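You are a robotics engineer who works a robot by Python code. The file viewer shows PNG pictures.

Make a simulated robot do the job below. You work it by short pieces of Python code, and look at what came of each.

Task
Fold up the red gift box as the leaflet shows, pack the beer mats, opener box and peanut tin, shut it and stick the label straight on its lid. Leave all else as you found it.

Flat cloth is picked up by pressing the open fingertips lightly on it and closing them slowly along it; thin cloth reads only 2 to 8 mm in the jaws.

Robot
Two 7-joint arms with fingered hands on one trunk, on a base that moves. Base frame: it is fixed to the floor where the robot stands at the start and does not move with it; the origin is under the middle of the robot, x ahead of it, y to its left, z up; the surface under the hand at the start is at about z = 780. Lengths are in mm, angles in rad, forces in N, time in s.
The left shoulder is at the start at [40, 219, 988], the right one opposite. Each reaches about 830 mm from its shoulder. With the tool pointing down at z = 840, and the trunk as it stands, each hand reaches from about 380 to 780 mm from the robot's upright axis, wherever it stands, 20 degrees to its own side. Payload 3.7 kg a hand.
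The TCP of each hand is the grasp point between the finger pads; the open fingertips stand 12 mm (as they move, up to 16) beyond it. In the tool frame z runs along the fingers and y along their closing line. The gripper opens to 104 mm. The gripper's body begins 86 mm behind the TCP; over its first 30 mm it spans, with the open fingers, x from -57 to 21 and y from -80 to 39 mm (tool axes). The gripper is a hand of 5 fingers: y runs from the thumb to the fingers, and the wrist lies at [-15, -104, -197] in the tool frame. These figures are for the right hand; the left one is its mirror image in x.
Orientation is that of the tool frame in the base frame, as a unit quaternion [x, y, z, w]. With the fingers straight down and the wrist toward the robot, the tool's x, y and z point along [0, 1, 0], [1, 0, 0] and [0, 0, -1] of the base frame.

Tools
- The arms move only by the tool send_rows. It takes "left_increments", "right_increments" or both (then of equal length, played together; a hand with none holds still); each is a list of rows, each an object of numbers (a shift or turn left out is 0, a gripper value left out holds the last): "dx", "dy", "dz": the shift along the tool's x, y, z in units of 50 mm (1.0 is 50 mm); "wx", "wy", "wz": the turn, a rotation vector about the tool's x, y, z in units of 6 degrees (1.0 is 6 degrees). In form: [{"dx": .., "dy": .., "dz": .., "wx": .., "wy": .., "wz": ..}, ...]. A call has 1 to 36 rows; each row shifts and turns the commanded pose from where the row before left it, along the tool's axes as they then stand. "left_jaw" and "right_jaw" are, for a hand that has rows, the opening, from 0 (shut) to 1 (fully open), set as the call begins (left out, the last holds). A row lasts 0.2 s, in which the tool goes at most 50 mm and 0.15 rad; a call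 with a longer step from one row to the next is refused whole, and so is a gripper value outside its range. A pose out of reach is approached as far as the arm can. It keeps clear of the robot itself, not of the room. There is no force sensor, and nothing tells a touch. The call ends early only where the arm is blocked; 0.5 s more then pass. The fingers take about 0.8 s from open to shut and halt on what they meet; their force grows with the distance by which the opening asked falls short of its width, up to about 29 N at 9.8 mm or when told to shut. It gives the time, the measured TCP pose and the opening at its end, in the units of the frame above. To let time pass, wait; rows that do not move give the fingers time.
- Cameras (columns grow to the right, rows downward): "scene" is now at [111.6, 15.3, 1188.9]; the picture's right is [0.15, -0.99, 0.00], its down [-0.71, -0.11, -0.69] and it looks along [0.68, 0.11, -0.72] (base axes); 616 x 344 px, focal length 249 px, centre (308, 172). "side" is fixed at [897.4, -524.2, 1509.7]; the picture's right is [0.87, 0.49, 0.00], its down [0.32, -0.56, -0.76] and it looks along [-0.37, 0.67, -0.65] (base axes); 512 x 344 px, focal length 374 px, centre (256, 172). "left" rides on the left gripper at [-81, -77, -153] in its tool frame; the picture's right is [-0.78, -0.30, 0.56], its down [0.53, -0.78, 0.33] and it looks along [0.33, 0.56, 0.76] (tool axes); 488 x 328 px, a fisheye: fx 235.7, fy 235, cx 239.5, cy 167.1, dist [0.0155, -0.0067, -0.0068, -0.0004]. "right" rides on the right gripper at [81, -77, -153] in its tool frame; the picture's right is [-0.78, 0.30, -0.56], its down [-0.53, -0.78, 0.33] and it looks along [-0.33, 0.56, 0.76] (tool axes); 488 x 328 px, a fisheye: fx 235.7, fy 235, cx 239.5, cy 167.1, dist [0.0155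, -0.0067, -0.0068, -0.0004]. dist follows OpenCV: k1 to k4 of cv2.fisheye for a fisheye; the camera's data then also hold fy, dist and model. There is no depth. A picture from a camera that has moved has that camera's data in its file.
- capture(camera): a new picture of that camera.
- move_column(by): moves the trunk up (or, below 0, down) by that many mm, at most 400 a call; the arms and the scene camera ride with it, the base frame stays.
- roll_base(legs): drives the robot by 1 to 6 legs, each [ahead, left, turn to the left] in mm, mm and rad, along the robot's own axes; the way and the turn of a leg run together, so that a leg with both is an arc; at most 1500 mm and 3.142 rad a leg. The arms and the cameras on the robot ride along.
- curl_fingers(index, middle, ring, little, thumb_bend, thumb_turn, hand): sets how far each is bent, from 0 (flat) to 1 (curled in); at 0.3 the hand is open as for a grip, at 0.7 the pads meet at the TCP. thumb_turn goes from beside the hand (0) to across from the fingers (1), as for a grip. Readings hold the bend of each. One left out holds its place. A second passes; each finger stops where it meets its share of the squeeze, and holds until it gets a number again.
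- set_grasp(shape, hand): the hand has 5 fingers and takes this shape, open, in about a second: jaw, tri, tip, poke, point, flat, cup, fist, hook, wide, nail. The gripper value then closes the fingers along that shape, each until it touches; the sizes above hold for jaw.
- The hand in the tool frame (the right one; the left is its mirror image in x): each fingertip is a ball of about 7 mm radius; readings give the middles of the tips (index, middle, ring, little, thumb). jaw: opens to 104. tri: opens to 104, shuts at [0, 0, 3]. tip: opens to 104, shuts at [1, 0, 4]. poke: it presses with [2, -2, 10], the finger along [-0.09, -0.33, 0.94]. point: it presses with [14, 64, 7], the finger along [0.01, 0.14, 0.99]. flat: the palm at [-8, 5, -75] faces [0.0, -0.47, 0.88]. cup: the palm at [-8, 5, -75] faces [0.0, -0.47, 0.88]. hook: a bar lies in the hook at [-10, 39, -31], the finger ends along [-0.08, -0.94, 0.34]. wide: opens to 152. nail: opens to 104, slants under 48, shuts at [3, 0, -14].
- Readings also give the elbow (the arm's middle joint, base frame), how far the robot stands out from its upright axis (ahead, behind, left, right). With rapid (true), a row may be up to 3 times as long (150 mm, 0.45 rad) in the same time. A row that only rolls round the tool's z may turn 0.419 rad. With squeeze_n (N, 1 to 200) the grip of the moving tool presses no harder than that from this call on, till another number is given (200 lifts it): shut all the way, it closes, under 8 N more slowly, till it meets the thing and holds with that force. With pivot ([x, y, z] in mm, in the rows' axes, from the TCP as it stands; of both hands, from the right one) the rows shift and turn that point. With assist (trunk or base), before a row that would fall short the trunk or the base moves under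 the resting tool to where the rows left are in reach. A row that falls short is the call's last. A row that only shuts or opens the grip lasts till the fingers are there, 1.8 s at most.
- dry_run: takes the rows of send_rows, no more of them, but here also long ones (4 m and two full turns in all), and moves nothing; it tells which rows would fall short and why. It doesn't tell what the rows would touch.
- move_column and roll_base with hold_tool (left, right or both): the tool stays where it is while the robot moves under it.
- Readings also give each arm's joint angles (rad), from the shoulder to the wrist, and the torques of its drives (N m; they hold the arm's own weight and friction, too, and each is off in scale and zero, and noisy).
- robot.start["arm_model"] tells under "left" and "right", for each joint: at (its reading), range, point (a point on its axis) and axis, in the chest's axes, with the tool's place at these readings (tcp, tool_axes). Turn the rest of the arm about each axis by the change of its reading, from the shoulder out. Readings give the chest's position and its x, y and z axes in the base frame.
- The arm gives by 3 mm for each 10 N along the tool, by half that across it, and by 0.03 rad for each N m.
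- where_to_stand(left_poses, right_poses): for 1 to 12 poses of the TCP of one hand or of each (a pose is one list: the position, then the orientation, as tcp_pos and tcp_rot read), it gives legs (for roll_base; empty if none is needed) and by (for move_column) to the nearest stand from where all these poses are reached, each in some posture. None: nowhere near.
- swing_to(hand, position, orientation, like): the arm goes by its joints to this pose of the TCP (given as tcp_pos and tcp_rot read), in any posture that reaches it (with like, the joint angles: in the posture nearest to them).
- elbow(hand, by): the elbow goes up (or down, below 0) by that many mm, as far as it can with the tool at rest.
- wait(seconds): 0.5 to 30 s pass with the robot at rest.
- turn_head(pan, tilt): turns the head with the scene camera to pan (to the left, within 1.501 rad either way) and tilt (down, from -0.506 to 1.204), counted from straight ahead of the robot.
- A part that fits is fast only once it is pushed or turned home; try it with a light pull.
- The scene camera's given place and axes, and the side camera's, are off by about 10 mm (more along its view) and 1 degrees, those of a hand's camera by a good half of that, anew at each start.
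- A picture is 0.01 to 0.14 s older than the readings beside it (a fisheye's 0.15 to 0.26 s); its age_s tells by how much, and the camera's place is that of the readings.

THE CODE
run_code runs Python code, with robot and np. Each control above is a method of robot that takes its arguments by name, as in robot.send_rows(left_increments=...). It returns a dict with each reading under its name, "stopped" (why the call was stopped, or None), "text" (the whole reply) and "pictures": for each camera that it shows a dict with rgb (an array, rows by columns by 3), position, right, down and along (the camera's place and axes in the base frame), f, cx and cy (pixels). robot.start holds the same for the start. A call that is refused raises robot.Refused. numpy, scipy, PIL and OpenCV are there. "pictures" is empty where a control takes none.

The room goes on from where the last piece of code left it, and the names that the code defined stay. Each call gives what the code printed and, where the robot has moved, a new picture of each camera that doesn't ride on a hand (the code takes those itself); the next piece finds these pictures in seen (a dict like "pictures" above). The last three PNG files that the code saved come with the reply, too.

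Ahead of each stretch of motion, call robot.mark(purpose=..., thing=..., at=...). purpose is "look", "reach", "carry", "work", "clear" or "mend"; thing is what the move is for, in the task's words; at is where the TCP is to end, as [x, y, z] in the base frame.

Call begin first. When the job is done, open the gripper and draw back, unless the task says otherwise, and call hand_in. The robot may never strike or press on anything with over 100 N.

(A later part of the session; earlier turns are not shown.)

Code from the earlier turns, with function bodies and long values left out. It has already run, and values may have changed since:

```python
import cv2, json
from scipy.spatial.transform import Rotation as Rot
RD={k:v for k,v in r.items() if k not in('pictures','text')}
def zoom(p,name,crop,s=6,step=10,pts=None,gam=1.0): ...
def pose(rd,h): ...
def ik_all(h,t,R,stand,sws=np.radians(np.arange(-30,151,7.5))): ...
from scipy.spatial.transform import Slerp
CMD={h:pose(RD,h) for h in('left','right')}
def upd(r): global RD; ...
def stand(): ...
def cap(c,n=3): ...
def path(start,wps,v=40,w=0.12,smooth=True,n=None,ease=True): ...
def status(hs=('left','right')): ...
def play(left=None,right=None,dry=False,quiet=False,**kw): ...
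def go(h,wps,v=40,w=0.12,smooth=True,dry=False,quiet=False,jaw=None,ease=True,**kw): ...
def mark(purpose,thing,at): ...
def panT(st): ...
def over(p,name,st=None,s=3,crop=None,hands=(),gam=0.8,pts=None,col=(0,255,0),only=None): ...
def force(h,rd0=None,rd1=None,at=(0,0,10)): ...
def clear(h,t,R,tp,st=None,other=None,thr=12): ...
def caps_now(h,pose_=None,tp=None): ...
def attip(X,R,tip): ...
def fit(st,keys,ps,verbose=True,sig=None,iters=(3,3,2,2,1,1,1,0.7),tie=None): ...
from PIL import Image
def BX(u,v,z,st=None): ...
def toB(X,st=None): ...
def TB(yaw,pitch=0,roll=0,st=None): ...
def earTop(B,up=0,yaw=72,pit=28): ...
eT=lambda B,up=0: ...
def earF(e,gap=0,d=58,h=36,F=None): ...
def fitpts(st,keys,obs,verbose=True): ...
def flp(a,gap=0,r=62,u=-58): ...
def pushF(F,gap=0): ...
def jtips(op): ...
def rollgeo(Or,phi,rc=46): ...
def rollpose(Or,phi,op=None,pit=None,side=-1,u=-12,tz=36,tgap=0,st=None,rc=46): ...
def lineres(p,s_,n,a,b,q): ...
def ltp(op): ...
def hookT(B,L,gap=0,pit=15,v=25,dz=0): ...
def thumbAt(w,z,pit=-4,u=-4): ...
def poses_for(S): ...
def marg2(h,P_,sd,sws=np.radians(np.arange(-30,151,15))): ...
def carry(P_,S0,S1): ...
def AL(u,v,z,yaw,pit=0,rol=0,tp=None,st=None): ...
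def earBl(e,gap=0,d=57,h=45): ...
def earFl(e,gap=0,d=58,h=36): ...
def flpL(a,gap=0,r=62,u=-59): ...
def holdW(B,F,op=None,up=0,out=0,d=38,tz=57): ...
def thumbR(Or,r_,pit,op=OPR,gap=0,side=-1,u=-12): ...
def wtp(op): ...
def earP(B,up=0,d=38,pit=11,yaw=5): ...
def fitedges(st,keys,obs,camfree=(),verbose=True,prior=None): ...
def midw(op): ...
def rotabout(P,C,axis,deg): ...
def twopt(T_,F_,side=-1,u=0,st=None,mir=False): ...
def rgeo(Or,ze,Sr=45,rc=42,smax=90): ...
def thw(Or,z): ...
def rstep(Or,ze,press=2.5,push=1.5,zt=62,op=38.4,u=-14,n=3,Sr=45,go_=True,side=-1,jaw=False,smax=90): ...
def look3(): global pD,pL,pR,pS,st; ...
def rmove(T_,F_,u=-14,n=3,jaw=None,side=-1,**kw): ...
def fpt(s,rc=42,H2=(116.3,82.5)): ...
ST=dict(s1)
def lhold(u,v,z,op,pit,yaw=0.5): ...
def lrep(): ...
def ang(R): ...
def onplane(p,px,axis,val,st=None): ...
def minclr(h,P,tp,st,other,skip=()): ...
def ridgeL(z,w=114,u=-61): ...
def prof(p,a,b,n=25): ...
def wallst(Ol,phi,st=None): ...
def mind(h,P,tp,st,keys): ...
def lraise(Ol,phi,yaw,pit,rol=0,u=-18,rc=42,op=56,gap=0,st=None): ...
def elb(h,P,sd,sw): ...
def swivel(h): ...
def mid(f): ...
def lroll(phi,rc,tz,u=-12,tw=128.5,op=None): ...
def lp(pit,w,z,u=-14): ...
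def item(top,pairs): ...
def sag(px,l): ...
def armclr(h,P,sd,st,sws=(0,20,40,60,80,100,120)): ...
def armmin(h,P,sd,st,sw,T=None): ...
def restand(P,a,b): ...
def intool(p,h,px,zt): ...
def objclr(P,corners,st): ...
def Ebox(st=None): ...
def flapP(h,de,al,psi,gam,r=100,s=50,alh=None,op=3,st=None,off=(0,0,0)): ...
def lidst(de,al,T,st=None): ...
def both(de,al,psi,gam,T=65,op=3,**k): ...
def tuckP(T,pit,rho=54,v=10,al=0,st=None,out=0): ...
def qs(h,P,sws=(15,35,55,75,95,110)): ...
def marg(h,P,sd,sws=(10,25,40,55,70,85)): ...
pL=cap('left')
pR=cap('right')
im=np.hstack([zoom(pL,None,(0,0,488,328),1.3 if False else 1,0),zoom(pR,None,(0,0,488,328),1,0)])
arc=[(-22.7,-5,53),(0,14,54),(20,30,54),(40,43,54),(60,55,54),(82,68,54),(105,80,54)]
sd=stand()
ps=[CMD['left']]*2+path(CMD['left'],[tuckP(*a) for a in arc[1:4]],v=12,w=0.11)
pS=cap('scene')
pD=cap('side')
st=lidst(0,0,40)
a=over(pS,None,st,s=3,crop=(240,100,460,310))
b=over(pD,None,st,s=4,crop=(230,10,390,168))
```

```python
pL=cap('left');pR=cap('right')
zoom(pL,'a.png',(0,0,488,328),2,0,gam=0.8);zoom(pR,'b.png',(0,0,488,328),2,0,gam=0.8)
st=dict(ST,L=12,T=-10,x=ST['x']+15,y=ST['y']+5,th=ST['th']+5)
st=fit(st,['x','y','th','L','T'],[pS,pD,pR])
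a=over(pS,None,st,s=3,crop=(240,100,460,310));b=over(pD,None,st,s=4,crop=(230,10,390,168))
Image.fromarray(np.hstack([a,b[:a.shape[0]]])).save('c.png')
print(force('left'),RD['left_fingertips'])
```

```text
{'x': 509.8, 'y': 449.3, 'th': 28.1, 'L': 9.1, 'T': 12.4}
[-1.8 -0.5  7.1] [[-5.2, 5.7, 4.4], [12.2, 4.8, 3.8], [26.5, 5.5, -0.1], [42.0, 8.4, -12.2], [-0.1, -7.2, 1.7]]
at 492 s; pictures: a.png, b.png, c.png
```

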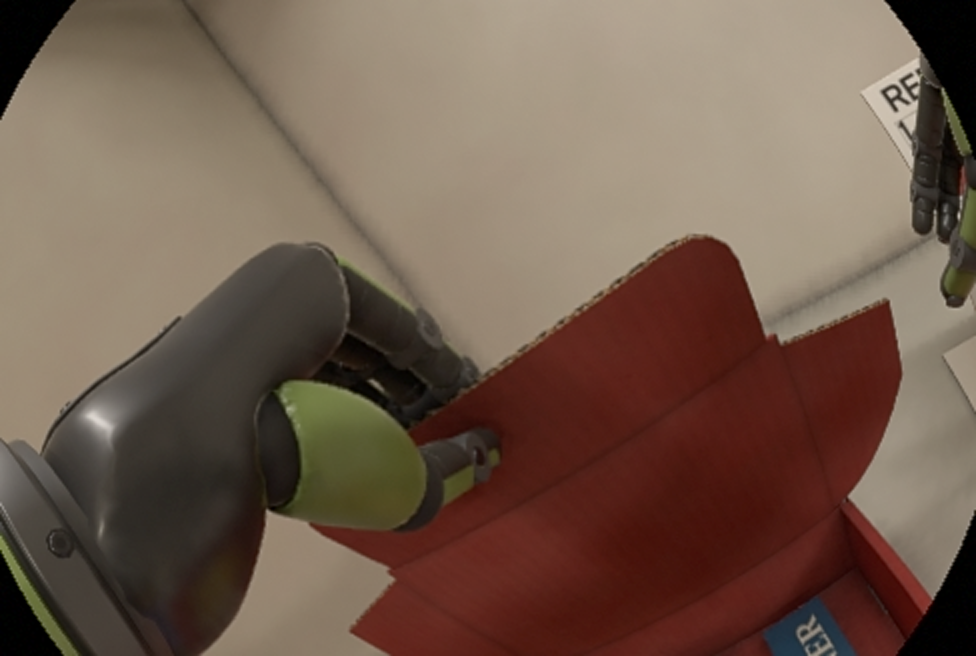

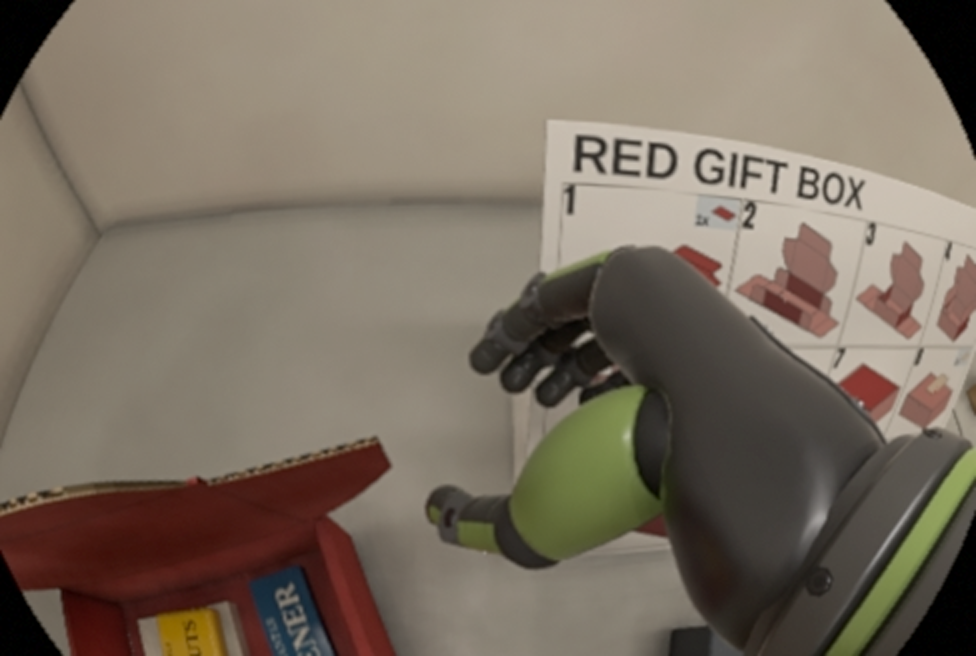

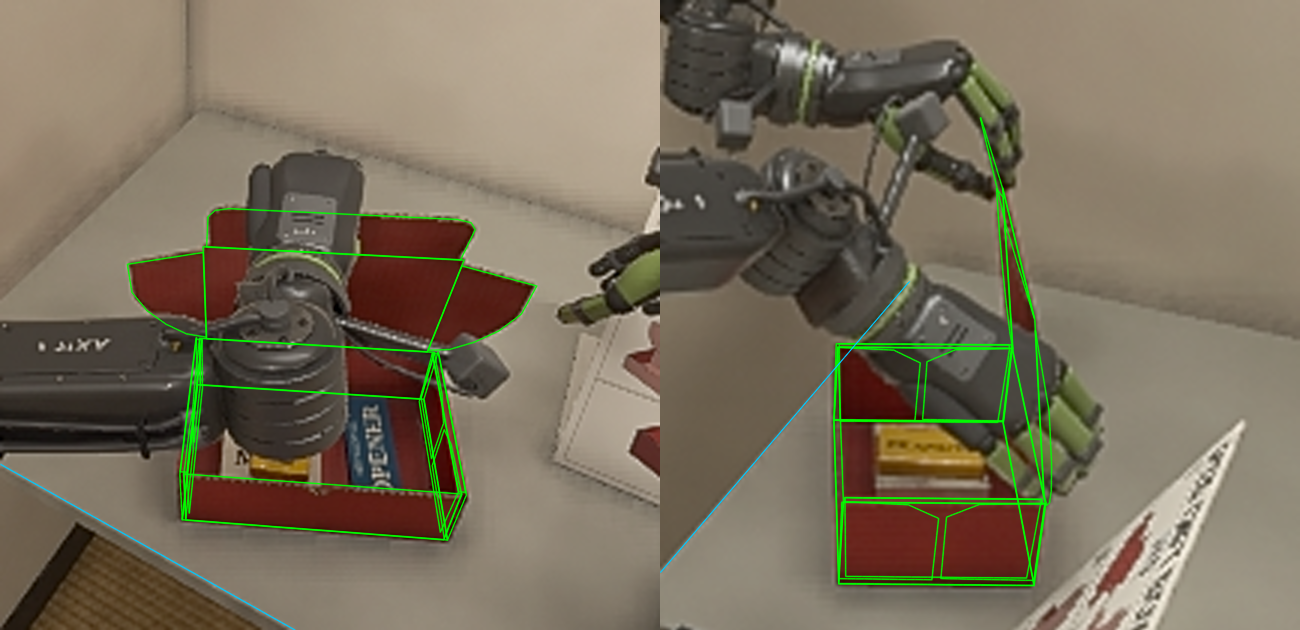

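```python
ST=dict(st);t,R=pose(RD,'left');X=t+R@np.array([0,-0.7,3.5]);Tn=panT(ST)['T'];print('pinch in box',toB(X).round(1),'in tuck frame',(Tn[0].T@(X-Tn[1])).round(1))
def tuckQ(T,pit,yaw=0,rho=54,v=10,al=0,st=None,out=0,nrm=0):
    a=np.radians(al);C=np.array([76.5-150*np.sin(a),76.5+150*np.cos(a)]);b=np.radians(al+T);X=C+(rho+out)*np.array([-np.sin(b),np.cos(b)])+nrm*np.array([np.cos(b),np.sin(b)])
    return attip(BX(X[0],v,X[1],st),TB(yaw,pit,0,st),np.array([0,0,3.5]))
print(toB(CMD['left'][0]+CMD['left'][1]@np.array([0,0,3.5])).round(1))
sd=stand()
for T,pit,yaw,al in [(45,52,-5,6),(60,64,-4,5),(82,80,-3,4),(106,94,-2,4)]:
    P=tuckQ(T,pit,yaw,al=al);print(T,pit,toB(P[0]).round(),marg('left',P,sd),'|',clear('left',*P,ltp(3),lidst(0,al,T),caps_now('right'),thr=14),'|',armclr('left',P,sd,lidst(0,al,T),sws=(20,40,60,80)))
print(swivel('left'))
```

```text
pinch in box [ 32.7   9.8 272.5] in tuck frame [354.9   9.8   1.1]
[ 36.2  11.5 267.9]
45 52 [ 16.  10. 262.] 0.35 0.50 0.57 0.57 0.49 0.39  Ez@25 [ 92. 534. 944.] | f0/T:-0 ft/T:0 f1/T:1 f2/T:3 f3/T:5 | 20:165T 40:165T 60:165T 80:149wall
60 64 [ 11.  10. 250.] 0.39 0.53 0.65 0.66 0.49 0.34  Ez@25 [ 66. 533. 934.] | f0/T:-0 ft/T:0 f1/T:1 f2/T:2 f3/T:5 | 20:165T 40:165T 60:165T 80:160wall
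82 80 [  9.  10. 230.] 0.40 0.52 0.62 0.65 0.47 0.29  Ez@25 [ 54. 525. 928.] | f0/T:0 ft/T:0 f1/T:0 f2/T:2 f3/T:5 | 20:125table 40:125table 60:125table 80:125table
106 94 [ 12.  10. 207.] 0.35 0.45 0.53 0.54 0.38 0.22  Ez@25 [ 73. 507. 931.] | f1/T:-0 ft/T:-0 f0/T:-0 f2/T:2 f3/T:7 | 20:49table 40:49table 60:49table 80:49table
72
at 492 s; pictures: none, as the robot has not moved
```

```python
arc2=[(48,52,-5,6),(64,64,-4,5),(84,78,-3,4),(106,90,-2,4)]
wp=[tuckQ(T,pit,yaw,rho=52,al=al) for T,pit,yaw,al in arc2]
mark('work','front tuck of the lid',wp[-1][0])
r=go('left',wp,v=11,w=0.11)
pS=cap('scene');pD=cap('side');pL=cap('left');pR=cap('right')
st=fit(dict(ST,L=5,T=100),['x','y','th','L','T'],[pS,pD,pR])
a=over(pS,None,st,s=3,crop=(240,100,460,310));b=over(pD,None,st,s=4,crop=(230,10,390,168))
Image.fromarray(np.hstack([a,b[:a.shape[0]]])).save('a.png')
over(pL,'b.png',st,s=2);over(pR,'c.png',st,s=2)
print(force('left'),RD['left_fingertips'])
```

```text
left [516.1 464.  993.3] err [-0.2 -1.4  3.5] [ 0.6 -0.6 -0.4] w 0.1 elbow [164.5, 597.7, 1020.0] q [0.862, 0.202, -1.765, 1.342, -1.326, -1.707, 2.002] tau [8.93, -1.29, 2.54, 1.99, 0.18, 0.43, 0.05]
t 494.8 wallgap 263 chest [16.2, 246.5, 1226.6]
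{'x': 510.0, 'y': 449.1, 'th': 28.2, 'L': 3.3, 'T': 103.9}
[-0.9  1.   5.9] [[-6.0, 4.6, 3.3], [12.2, 4.8, 3.8], [26.5, 5.5, -0.1], [42.4, 8.1, -13.4], [1.0, -9.2, 3.3]]
at 495 s; pictures: scene, side, a.png, b.png, c.png
```

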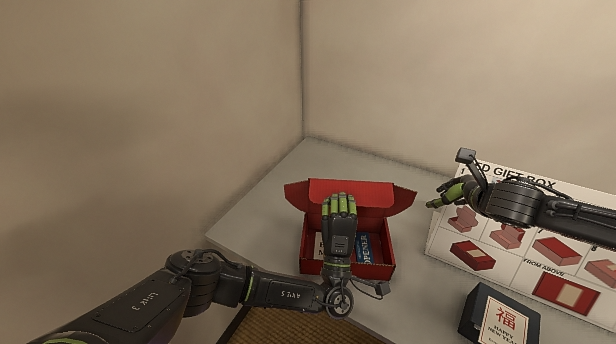

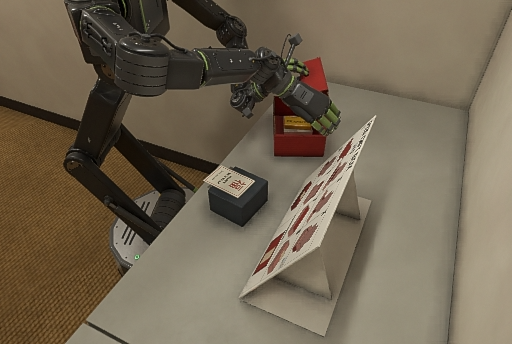

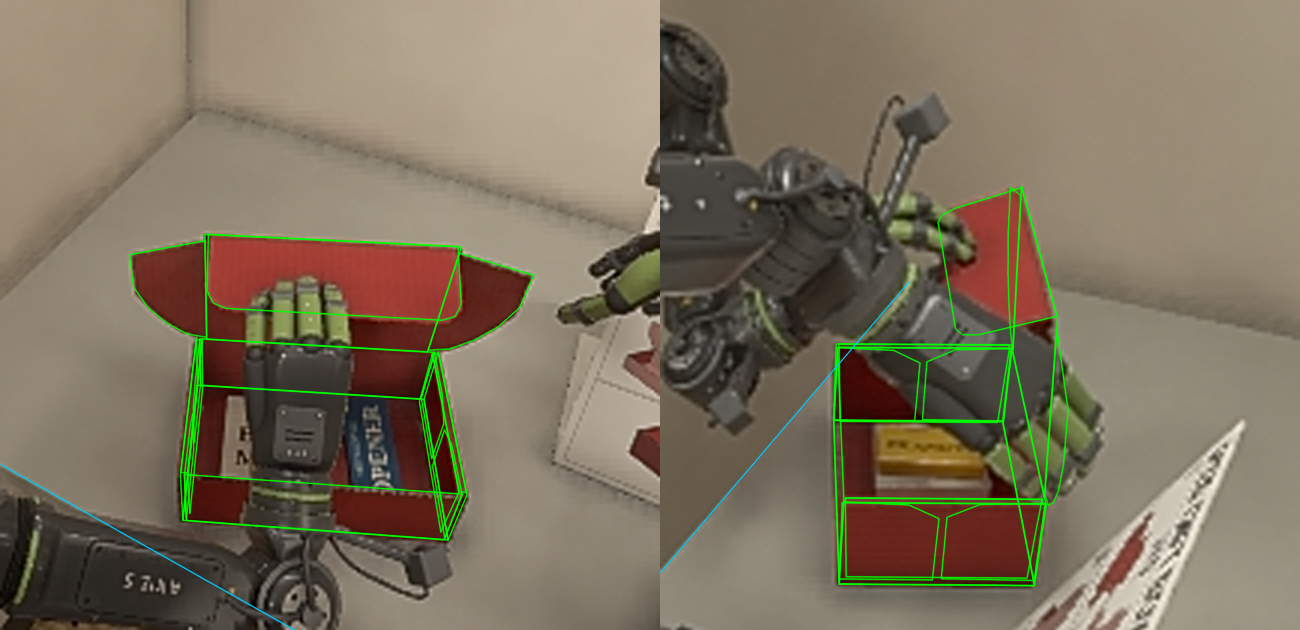

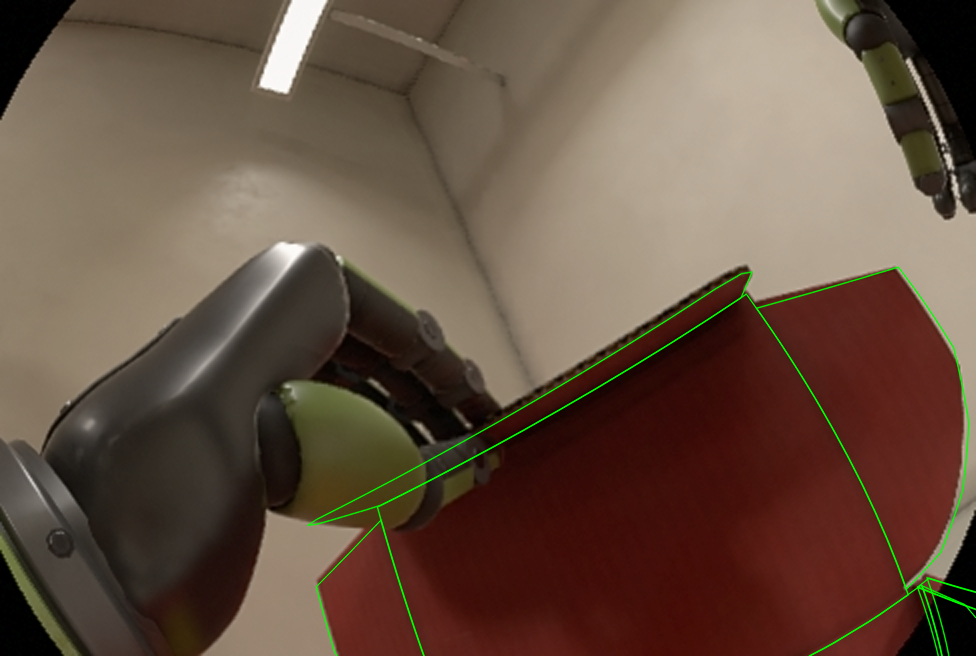

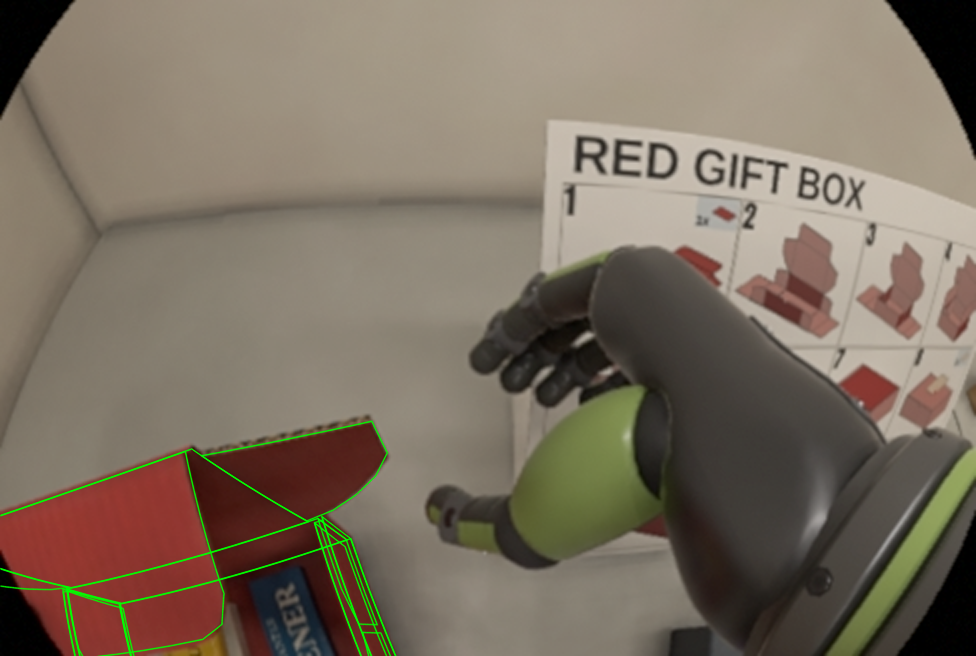

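```python
ST=dict(st);ub=Ebox(ST)[:,0];vb=Ebox(ST)[:,1];sd=stand();print(sd,np.degrees(sd[2]))
seq=[(0,2,35,55,dict(off=(-4,55,25))),(0,2,35,55,{}),(28,2,42,55,{}),(65,2,50,55,{}),(96,4,55,55,{}),(94,25,55,55,dict(alh=20)),(92,46,55,55,dict(alh=36))]
for de,al,psi,gam,k in seq:
    Pl,Pr=both(de,al,psi,gam,T=64,**k)
    print('    L',marg('left',Pl,sd),armclr('left',Pl,sd,lidst(de,al,64),sws=(20,40,60,80)));print('    R',marg('right',Pr,sd),armclr('right',Pr,sd,lidst(de,al,64),sws=(20,40,60,80)),'|',clear('right',*Pr,jtips(3),lidst(de,al,64),thr=25))
```

```text
(16.2, 246.5, np.float64(0.3986679637096306), 1226.6) 22.8419917476365
(0, 2, 35, 55) [ 68. 217. 204.] wr [-95. 260. 352.] 
    L 0.57 0.62 0.62 0.62 0.62 0.62  Ez@25 [ 59. 622. 968.] 20:171T 40:127wall 60:72wall 80:39wall
    R 0.59 0.74 0.83 0.83 0.83 0.83  Ez@25 [344.  23. 989.] 20:92disp 40:118disp 60:171T 80:171T | ft/Dr:24
(0, 2, 35, 55) [ 72. 162. 179.] wr [-91. 205. 327.] f1/Dl:-6 ft/Dl:-1 f2/Dl:0 f0/Dl:2 p0/Dl:14
    L 0.50 0.66 0.68 0.68 0.68 0.68  Ez@25 [ 76. 601. 963.] 20:119T 40:119T 60:94wall 80:61wall
    R 0.52 0.70 0.84 0.84 0.84 0.84  Ez@25 [335.  47. 978.] 20:92disp 40:105disp 60:119T 80:119T | f1/Dr:-6 ft/Dr:-1 f2/Dr:0 f0/Dr:2 p0/Dr:14 p1/Dr:14 f3/Dr:20
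(28, 2, 42, 55) [ 48. 156. 178.] wr [-119.  179.  326.] f1/Dl:-2 f2/Dl:-1 ft/Dl:-0 f0/Dl:1
    L 0.48 0.55 0.55 0.57 0.59 0.59  Ez@25 [ 71. 591. 956.] 20:124T 40:124T 60:100wall 80:67wall
    R 0.50 0.69 0.72 0.72 0.72 0.72  Ez@25 [318.  44. 966.] 20:95disp 40:100disp 60:124T 80:124T | f1/Dr:-2 f2/Dr:-1 ft/Dr:-0 f0/Dr:1 f3/Dr:18 p1/Dr:19 p0/Dr:19
(65, 2, 50, 55) [ 26. 132. 178.] wr [-142.  133.  325.] f0/Dl:-1 ft/Dl:-0 f1/Dl:2 f2/Dl:7
    L 0.43 0.40 0.36 0.36 0.39 0.45  Ez@25 [ 81. 574. 952.] 20:126T 40:126T 60:118wall 80:87wall
    R 0.46 0.56 0.56 0.58 0.63 0.63  Ez@25 [306.  55. 958.] 20:102disp 40:95disp 60:126T 80:126T | f0/Dr:-1 ft/Dr:-0 f1/Dr:2 f2/Dr:7 pt/Dr:17 f3/Dr:22 p0/Dr:23
(96, 4, 55, 55) [ 18. 106. 176.] wr [-155.   92.  317.] f0/Dl:-5 ft/Dl:-2 f1/Dl:4 pt/Dl:13
    L 0.38 0.34 0.27 0.25 0.26 0.31  Ez@25 [ 94. 557. 952.] 20:123T 40:123T 60:123T 80:112wall
    R 0.42 0.51 0.47 0.47 0.49 0.51  Ez@25 [298.  69. 953.] 20:108disp 40:93disp 60:123T 80:123T | f0/Dr:-5 ft/Dr:-2 f1/Dr:4 pt/Dr:13 f2/Dr:15 p0/Dr:21
(94, 25, 55, 55) [-14. 108. 148.] wr [-219.   94.  236.] f0/Dl:-5 ft/Dl:-2 f1/Dl:4 pt/Dl:13
    L 0.48 0.55 0.46 0.34 0.25 0.13  Ez@25 [ 21. 553. 928.] 20:118T 40:118T 60:118T 80:118T
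    R 0.51 0.53 0.53 0.53 0.48 0.26  Ez@25 [235.  15. 928.] 20:118T 40:110disp 60:115disp 80:118T | f0/Dr:-5 ft/Dr:-2 f1/Dr:4 pt/Dr:13 f2/Dr:14 pt/T:20 p0/Dr:21
(92, 46, 55, 55) [-33. 109. 111.] wr [-255.   96.  140.] f0/Dl:-5 ft/Dl:-2 f1/Dl:4 f2/Ol:8 f2/Sl:8 f2/Il:12 f2/eFl:13
    L 0.55 0.49 0.39 0.27 0.12  --   Ez@25 [-21. 549. 922.] 20:113T 40:113T 60:113T 80:113T
    R 0.56 0.56 0.44 0.31 0.17 0.01  Ez@25 [193. -14. 923.] 20:101table 40:97disp 60:88disp 80:86disp | f0/Dr:-5 ft/Dr:-2 f1/Dr:4 f2/Or:8 f2/Sr:8 f2/Ir:12 f2/eFr:13
at 495 s; pictures: none, as the robot has not moved
```

```python
print(swivel('left'),swivel('right'))
PreL=flapP('left',0,2,35,55,off=(-4,55,25));PreR=flapP('right',0,2,35,55,off=(-4,55,25))
A1=tuckQ(88,78,-2,rho=52,al=3);A2=tuckQ(72,66,-1,rho=54,al=2);A3=tuckQ(70,60,0,rho=54,al=2,out=45,v=20)
Rm=Slerp([0,1],Rot.from_matrix([A3[1],PreL[1]]))([0.45,0.85]).as_matrix()
A4=(BX(-35,125,250),Rm[0]);A5=(BX(10,212,222),Rm[1])
psL=path(CMD['left'],[A1,A2],v=12,w=0.12,ease=False)+path(A2,[A3,A4,A5,PreL],v=35,w=0.13)
print(len(psL))
for i,P in enumerate(psL):
    if i>=2: print(i,toB(P[0]).round(),clear('left',*P,ltp(46),lidst(0,2,64),thr=25),'|',marg('left',P,sd)[:30],armclr('left',P,sd,lidst(0,2,64),sws=(40,60)))
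```

```text
78 102
16
2 [ 14.  10. 235.] f3/T:6 f0/T:6 f1/T:6 f2/T:7 p0/T:25 | 0.39 0.52 0.62 0.63 0.45 0.29  40:158table 60:158table
3 [ 16.  10. 243.] f0/T:14 f1/T:14 f2/T:16 f3/T:16 | 0.37 0.51 0.61 0.61 0.44 0.29  40:170T 60:170T
4 [  1.  12. 249.] f0/T:14 f1/T:14 f2/T:15 f3/T:21 | 0.38 0.52 0.62 0.55 0.38 0.23  40:184T 60:184T
5 [-28.  21. 259.] f1/T:24 f0/T:24 | 0.40 0.52 0.52 0.43 0.26 0.12  40:213T 60:181wall
6 [-41.  40. 258.]  | 0.42 0.42 0.42 0.35 0.19 0.07  40:213wall 60:169wall
7 [-45.  69. 256.]  | 0.32 0.32 0.32 0.32 0.18 0.07  40:198wall 60:149wall
8 [-43. 100. 253.]  | 0.25 0.25 0.25 0.25 0.21 0.13  40:182wall 60:128wall
9 [-35. 126. 250.]  | 0.22 0.22 0.22 0.22 0.22 0.22  40:170wall 60:111wall
10 [-23. 149. 245.]  | 0.22 0.22 0.22 0.22 0.22 0.22  40:159wall 60:97wall
11 [-10. 175. 237.]  | 0.25 0.25 0.25 0.25 0.25 0.25  40:148wall 60:85wall
12 [  3. 199. 228.]  | 0.30 0.30 0.30 0.30 0.30 0.30  40:139wall 60:76wall
13 [ 19. 218. 218.]  | 0.38 0.38 0.38 0.38 0.38 0.38  40:131wall 60:71wall
14 [ 51. 218. 209.]  | 0.53 0.53 0.53 0.53 0.53 0.53  40:128wall 60:71wall
15 [ 68. 217. 204.]  | 0.57 0.62 0.62 0.62 0.62 0.62  40:127wall 60:72wall
at 495 s; pictures: none, as the robot has not moved
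```

```python
mark('clear','front tuck of the lid',A3[0])
ps=path(CMD['left'],[A1,A2],v=12,w=0.12,ease=False)+path(A2,[A3],v=25,w=0.12)
r=play(left=ps,left_jaw=46/104)
print(swivel('left'),RD['left_elbow'])
sd=stand()
for h in('left','right'):
    print(h,[(round(np.degrees(sw)),E.round().tolist(),round(m,2)) for sw,q,E,m in ik_all(h,*CMD[h],sd,sws=np.radians([25,35,45,55]))])
pS=cap('scene');pD=cap('side');pL=cap('left');pR=cap('right')
st=fit(dict(ST,L=3,T=66),['x','y','th','L','T'],[pS,pD,pR,pL])
a=over(pS,None,st,s=3,crop=(240,100,460,310));b=over(pD,None,st,s=4,crop=(230,10,390,168))
Image.fromarray(np.hstack([a,b[:a.shape[0]]])).save('a.png')
```

```text
left [ 476.7  453.6 1039.7] err [-0.  -1.8 -0.4] [-0.1 -0.  -0.3] w 46.1 elbow [159.9, 637.1, 1040.1] q [0.923, 0.319, -1.56, 1.99, -0.778, -1.728, 1.482] tau [11.27, -1.14, 4.47, 3.66, -1.16, 0.07, -0.02]
t 497.1 wallgap 224 chest [17.8, 246.7, 1225.0]
69 [159.9, 637.1, 1040.1]
left [(25, [64.0, 532.0, 930.0], np.float64(0.52)), (35, [84.0, 564.0, 948.0], np.float64(0.52)), (45, [107.0, 592.0, 971.0], np.float64(0.52)), (55, [130.0, 615.0, 998.0], np.float64(0.44))]
right [(25, [333.0, 19.0, 977.0], np.float64(0.61)), (35, [348.0, -12.0, 997.0], np.float64(0.66)), (45, [362.0, -40.0, 1022.0], np.float64(0.69)), (55, [376.0, -62.0, 1052.0], np.float64(0.69))]
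{'x': 510.3, 'y': 448.8, 'th': 28.4, 'L': 2.2, 'T': 65.8}
at 497 s; pictures: scene, side, a.png
```

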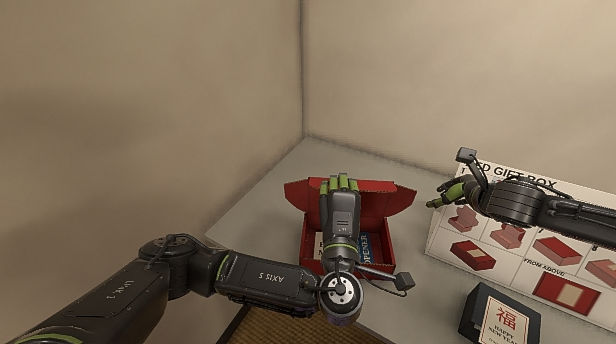

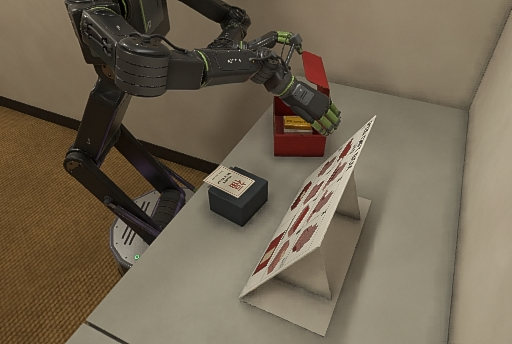

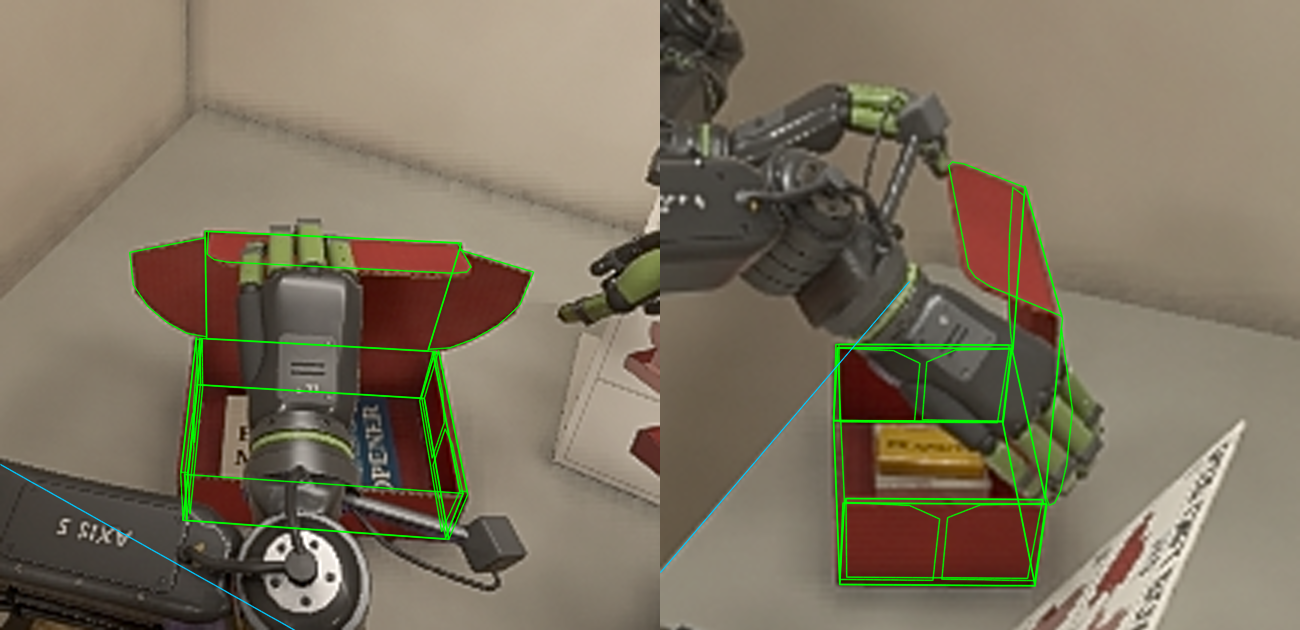

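```python
ST=dict(st);ub=Ebox(ST)[:,0];vb=Ebox(ST)[:,1]
print(RD['right_fingertips'],jtips(48).round(1).tolist())
PreL=flapP('left',0,2,35,55,off=(-4,55,25));PreR=flapP('right',0,2,35,55,off=(-4,55,25))
mark('reach','dust flaps of the lid',PreL[0])
r=upd(robot.elbow(hand='right',by=-230));print(r['stopped'],swivel('right'))
r=upd(robot.elbow(hand='left',by=-90));print(r['stopped'],swivel('left'))
status()
```

```text
[[6.1, 31.1, 4.4], [-10.5, 31.6, 2.6], [-27.5, 32.6, -0.8], [-42.0, 32.9, -11.6], [-0.1, -31.7, 3.5]] [[6.0, 31.0, 3.5], [-11.0, 31.0, 4.0], [-27.5, 32.0, 0.0], [-42.5, 31.7, -15.2], [0.0, -32.0, 2.5]]
None 36
None 39
left [ 476.6  453.5 1040. ] err [-0.1 -1.9 -0.1] [-0.1  0.2 -0.1] w 46.1 elbow [93.2, 574.1, 958.4] q [0.513, 0.229, -1.143, 1.99, -1.026, -1.382, 1.211] tau [9.58, -1.11, 2.66, 4.61, -1.24, 0.44, 0.05]
right [647.3 279.1 986.6] err [-0.4  1.1 -0.4] [ 0.1  0.  -0.1] w 48.4 elbow [347.0, -13.1, 1001.5] q [0.564, 0.511, -0.354, 1.822, 0.365, -1.346, 1.279] tau [13.45, 3.16, 5.14, 4.57, -0.38, 0.94, 0.1]
t 500.7 wallgap 283 chest [18.0, 246.6, 1225.3]
at 501 s; pictures: scene, side
```

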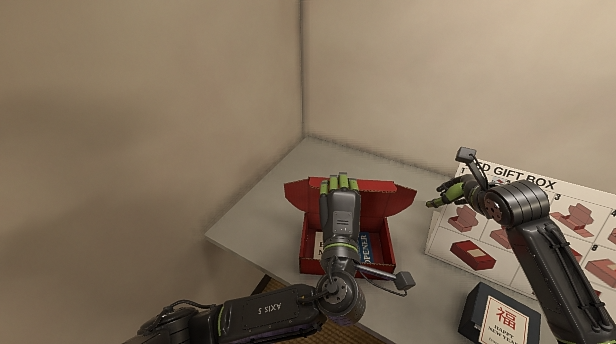

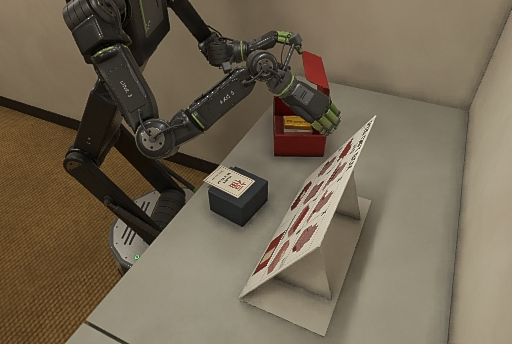

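```python
A4=(BX(-35,125,250),Rm[0]);A5=(BX(10,212,222),Rm[1])
psL=path(CMD['left'],[A4,A5,PreL],v=38,w=0.14);psR=path(CMD['right'],[PreR],n=len(psL))
print(len(psL),[round(minclr('left',P,ltp(46),lidst(0,2,66),[])[0]) for P in psL],[round(minclr('right',P,jtips(48),lidst(0,2,66),[])[0]) for P in psR])
mark('reach','dust flaps of the lid',PreL[0])
r=play(left=psL,right=psR)
print(swivel('left'),swivel('right'))
pS=cap('scene');pD=cap('side');pL=cap('left');pR=cap('right')
st=fit(dict(ST,Dl=0,Dr=0),['x','y','th','L','T','Dl','Dr'],[pS,pD,pR,pL])
over(pL,'b.png',st,s=2);over(pR,'c.png',st,s=2)
```

```text
10 [25, 25, 25, 28, 40, 63, 57, 54, 42, 25] [45, 44, 41, 39, 36, 34, 31, 29, 27, 25]
left [465.3 674.  984.2] err [-1.   1.7 -0.6] [-0.1  0.   0.1] w 46.1 elbow [48.4, 646.0, 980.3] q [0.473, 0.466, -0.302, 1.913, 0.241, -1.375, 1.33] tau [11.6, 3.31, 2.79, 4.35, -0.63, 0.83, -0.05]
right [671.7 292.8 987.5] err [-0.4  1.8  0.6] [-0.1 -0.3 -0.5] w 48.4 elbow [355.6, -6.8, 1009.8] q [0.616, 0.51, -0.363, 1.695, 0.461, -1.213, 1.138] tau [13.58, 3.45, 5.37, 5.3, -0.24, 0.9, 0.13]
t 503.9 wallgap 208 chest [17.4, 248.3, 1224.8]
33 36
{'x': 510.4, 'y': 450.3, 'th': 28.2, 'L': 2.4, 'T': 69.2, 'Dl': 2.0, 'Dr': 0.8}
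at 504 s; pictures: scene, side, b.png, c.png
```

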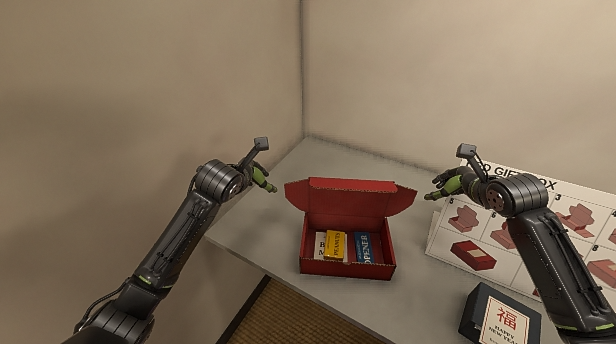

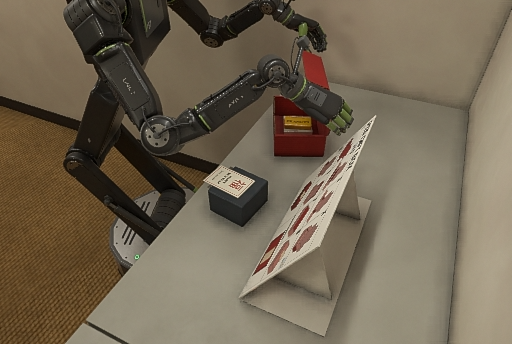

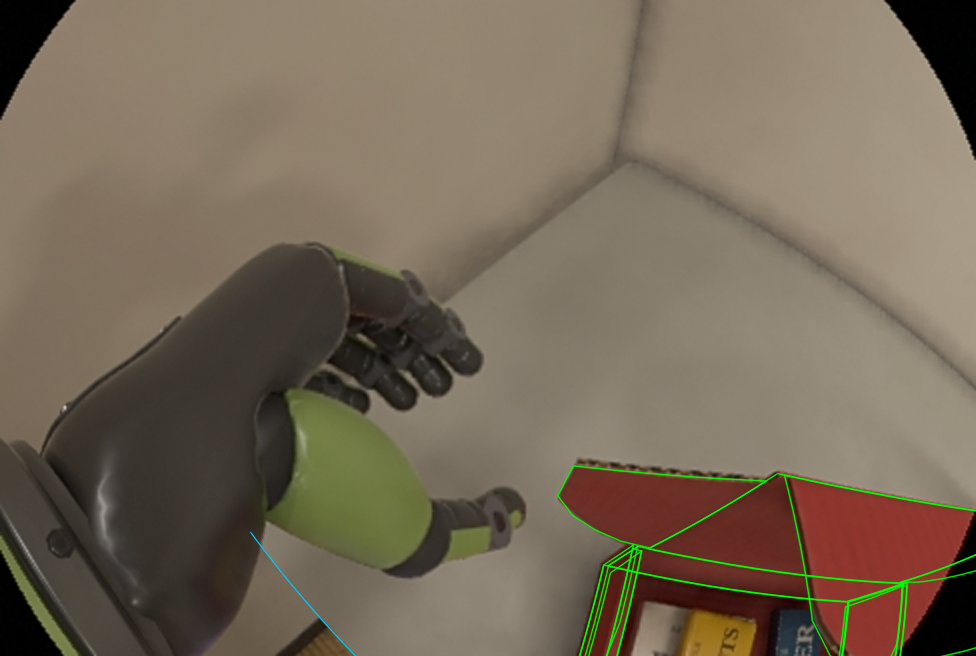

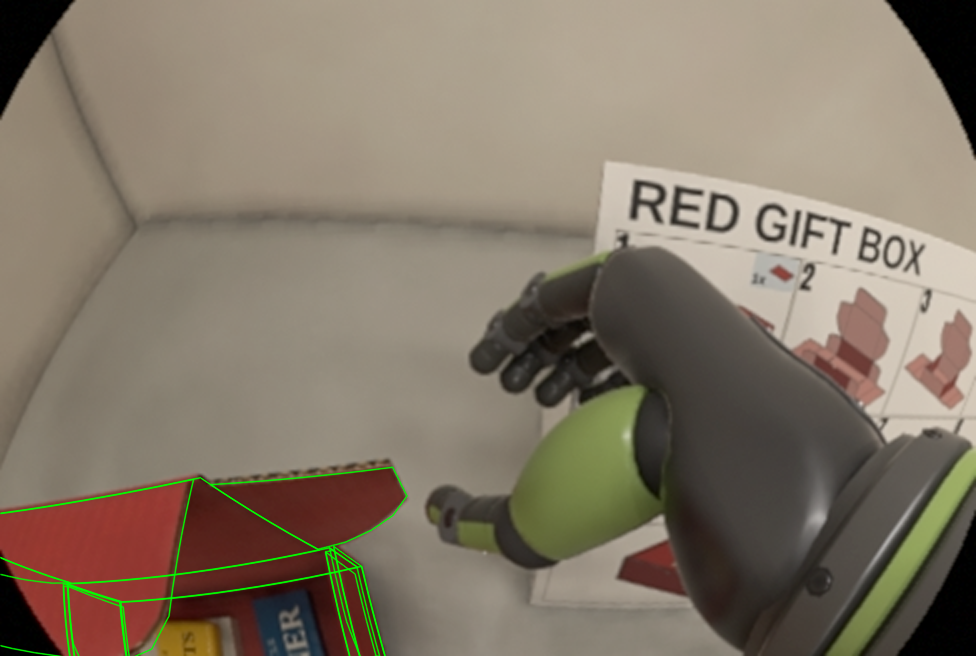

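```python
ST=dict(st,Dl=0,Dr=0,T=67);ub=Ebox(ST)[:,0];vb=Ebox(ST)[:,1]
def inflap(h,P,op,de,al):
    Tn=panT(lidst(de,al,67))['Dl' if h=='left' else 'Dr'];tp=ltp(op) if h=='left' else jtips(op)
    X=(P[0]+tp@P[1].T-Tn[1])@Tn[0];return np.stack([X[:,0]-153,np.abs(X[:,1])-110,X[:,2]],1).round().astype(int).tolist()
for de,psi,op in[(0,35,46),(10,37,25),(22,40,3),(45,46,3),(70,52,3),(97,58,3),(97,58,10)]:
    print(de,psi,op,inflap('right',flapP('right',de,2,psi,55),op,de,2))
for psi in(55,58,62):
    Pl,Pr=both(98,3,psi,55,T=67);print('   cam gap',np.linalg.norm((Pl[0]+Pl[1]@np.array([-81,-77,-153]))-(Pr[0]+Pr[1]@np.array([81,-77,-153]))).round(),marg('left',Pl,stand())[:30],marg('right',Pr,stand())[:30])
```

```text
0 35 46 [[103, 63, -27], [93, 74, -20], [87, 88, -11], [91, 105, 1], [101, 33, 26]]
10 37 25 [[103, 54, -20], [93, 67, -13], [87, 81, -7], [90, 99, 1], [101, 41, 18]]
22 40 3 [[103, 48, -10], [93, 61, -5], [87, 76, -2], [89, 95, 3], [100, 47, 9]]
45 46 3 [[103, 45, -9], [93, 59, -8], [87, 74, -9], [89, 94, -11], [100, 50, 10]]
70 52 3 [[103, 42, -6], [93, 56, -11], [87, 70, -16], [89, 88, -24], [100, 53, 9]]
97 58 3 [[103, 41, -3], [93, 51, -12], [87, 63, -23], [89, 77, -36], [100, 56, 7]]
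97 58 10 [[103, 38, -6], [93, 49, -15], [87, 61, -25], [89, 75, -39], [100, 58, 10]]
(98, 3, 55, 55) [ 20. 104. 176.] wr [-150.   91.  321.] f0/Dl:-6 ft/Dl:-3 f1/Dl:4 pt/Dl:12
   cam gap 107.0 0.38 0.32 0.26 0.24 0.25 0.31  0.41 0.48 0.45 0.45 0.48 0.52 
(98, 3, 58, 55) [ 20. 104. 176.] wr [-150.   82.  321.] f0/Dl:-5 ft/Dl:-2 f1/Dl:4 pt/Dl:13
   cam gap 100.0 0.36 0.28 0.21 0.19 0.21 0.27  0.40 0.45 0.41 0.40 0.43 0.48 
(98, 3, 62, 55) [ 20. 104. 176.] wr [-148.   71.  321.] f0/Dl:-4 ft/Dl:-2 f1/Dl:4 pt/Dl:13 f2/Dl:14
   cam gap 92.0 0.34 0.23 0.16 0.13 0.15 0.21  0.39 0.40 0.35 0.34 0.36 0.42
at 504 s; pictures: none, as the robot has not moved
```

```python
F=lambda h,*a,**k:flapP(h,*a,**k)
mark('reach','dust flaps of the lid',F('left',0,2,35,55)[0])
ps={h:path(CMD[h],[F(h,0,2.4,35,55)],n=4) for h in('left','right')}
r=play(left=ps['left'],right=ps['right'],quiet=True)
mark('work','dust flaps of the lid',F('left',40,2,45,55)[0])
ps={h:[CMD[h]]+path(CMD[h],[F(h,12,2.4,38,55),F(h,26,2.4,42,55),F(h,40,2.4,45,55)],n=7) for h in('left','right')}
r=play(left=ps['left'],right=ps['right'],left_jaw=0.0,right_jaw=0.0,squeeze_n=9)
pS=cap('scene');pD=cap('side');pL=cap('left');pR=cap('right')
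st=fit(dict(ST,Dl=38,Dr=38),['x','y','th','L','T','Dl','Dr'],[pS,pD,pR,pL])
a=over(pS,None,st,s=3,crop=(240,100,460,310));b=over(pD,None,st,s=4,crop=(230,10,390,168))
Image.fromarray(np.hstack([a,b[:a.shape[0]]])).save('a.png')
over(pL,'b.png',st,s=2);over(pR,'c.png',st,s=2);print(force('left'),force('right'))
```

```text
left [471.4 604.7 959.6] err [-1.7  3.6  0.9] [0.3 0.3 0.2] w 4.3 elbow [69.1, 588.2, 952.3] q [0.424, 0.267, -0.463, 1.955, -0.143, -1.515, 1.552] tau [11.08, -2.22, -0.04, 5.78, 0.57, 1.48, 0.07]
right [616.9 334.7 960.2] err [ 2.4 -2.4  0.1] [-0.2 -0.5 -0.6] w 4.2 elbow [321.5, 30.9, 971.9] q [0.492, 0.34, -0.442, 1.852, 0.066, -1.354, 1.414] tau [11.72, -3.08, 1.97, 6.04, 1.19, 1.34, 0.24]
t 509.7 wallgap 267 chest [17.1, 248.4, 1225.1]
{'x': 502.9, 'y': 444.6, 'th': 28.9, 'L': 1.5, 'T': 68.7, 'Dl': 27.9, 'Dr': 29.4}
[-2.7  6.  -0.4] [ 2.  -7.3  2.5]
at 510 s; pictures: scene, side, a.png, b.png, c.png
```

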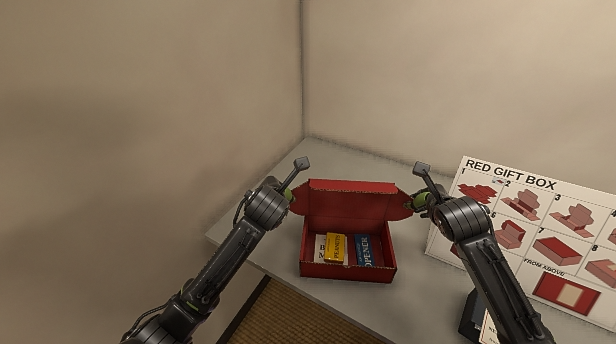

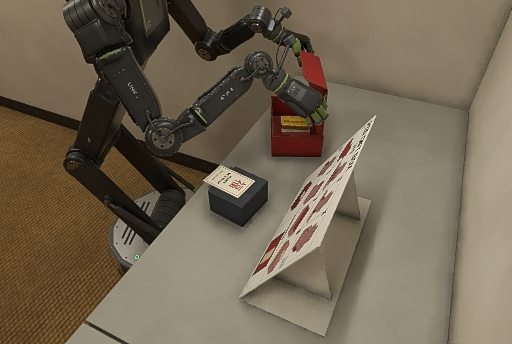

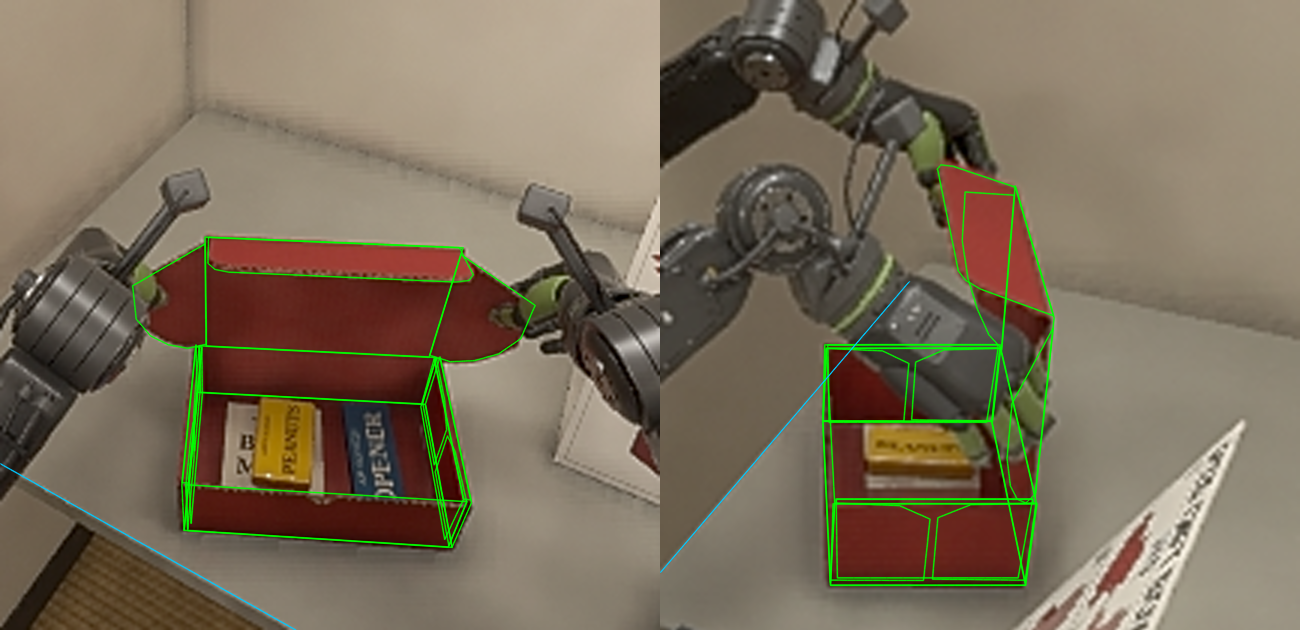

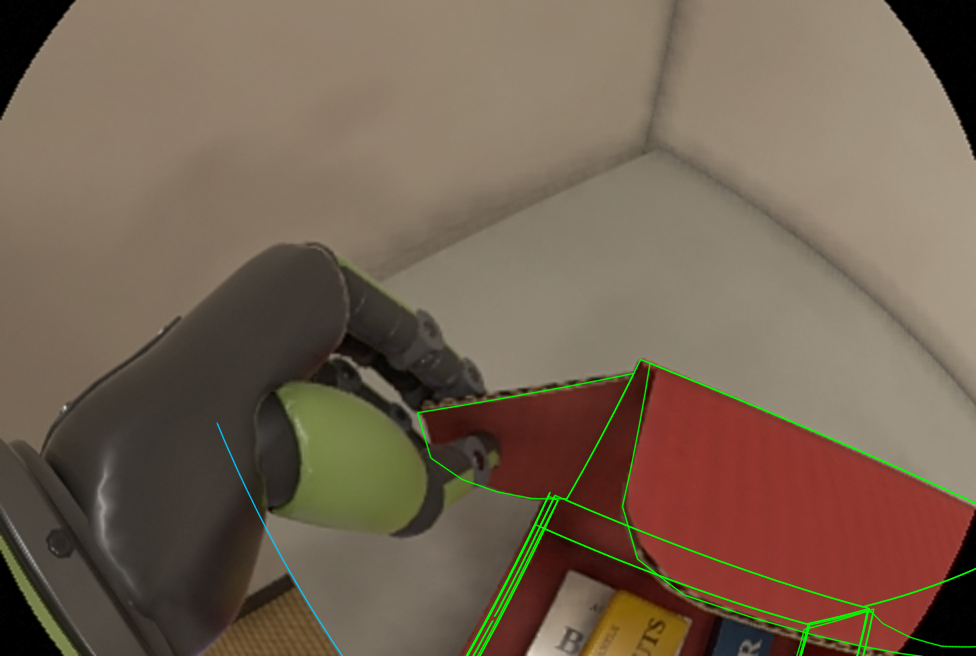

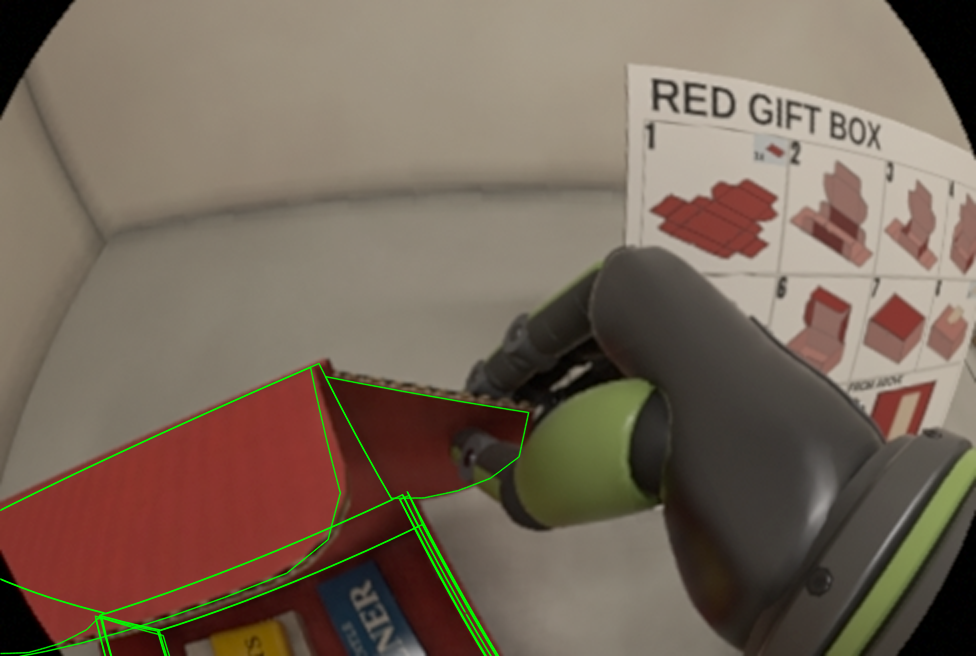

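```python
ST=dict(st);ub=Ebox(ST)[:,0];vb=Ebox(ST)[:,1]
def pinchin(h,st):
    t,R=pose(RD,h);tp=np.array(RD[h+'_fingertips']);Tn=panT(st)['Dl' if h=='left' else 'Dr']
    X=(t+np.vstack([tp,[0,0,3.5]])@R.T-Tn[1])@Tn[0];return np.stack([X[:,0]-153,np.abs(X[:,1])-110,X[:,2]],1).round(1).tolist()
for h in('left','right'): print(h,pinchin(h,ST),toB(CMD[h][0]).round(1),toB(pose(RD,h)[0]).round(1))
for de,psi in[(29,45),(50,49),(72,53),(96,56)]:
    print(de,[toB(F(h,de,2,psi,55,off=(0,-3,0))[0]).round(1) for h in('left','right')])
```

```text
left [[103.2, 46.7, -5.9], [93.7, 59.8, -8.1], [86.8, 70.9, 5.5], [88.2, 91.1, 7.0], [100.9, 47.1, 7.2], [100.0, 48.5, -0.6]] [ 50.  150.6 177.9] [ 50.2 154.5 178.8]
right [[102.6, 44.3, -4.4], [93.4, 58.8, -4.8], [87.3, 74.1, 1.3], [87.0, 91.6, 11.2], [100.2, 46.3, 9.6], [99.3, 48.0, 2.1]] [  46.  -148.9  177.9] [  46.9 -152.1  177.9]
29 [array([ 47.3, 152.2, 178.4]), array([  47.3, -152.2,  178.4])]
50 [array([ 33.1, 140.5, 177.9]), array([  33.1, -140.5,  177.9])]
72 [array([ 23.8, 123.7, 177.6]), array([  23.8, -123.7,  177.6])]
96 [array([ 21.6, 102.9, 177.5]), array([  21.6, -102.9,  177.5])]
at 510 s; pictures: none, as the robot has not moved
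```

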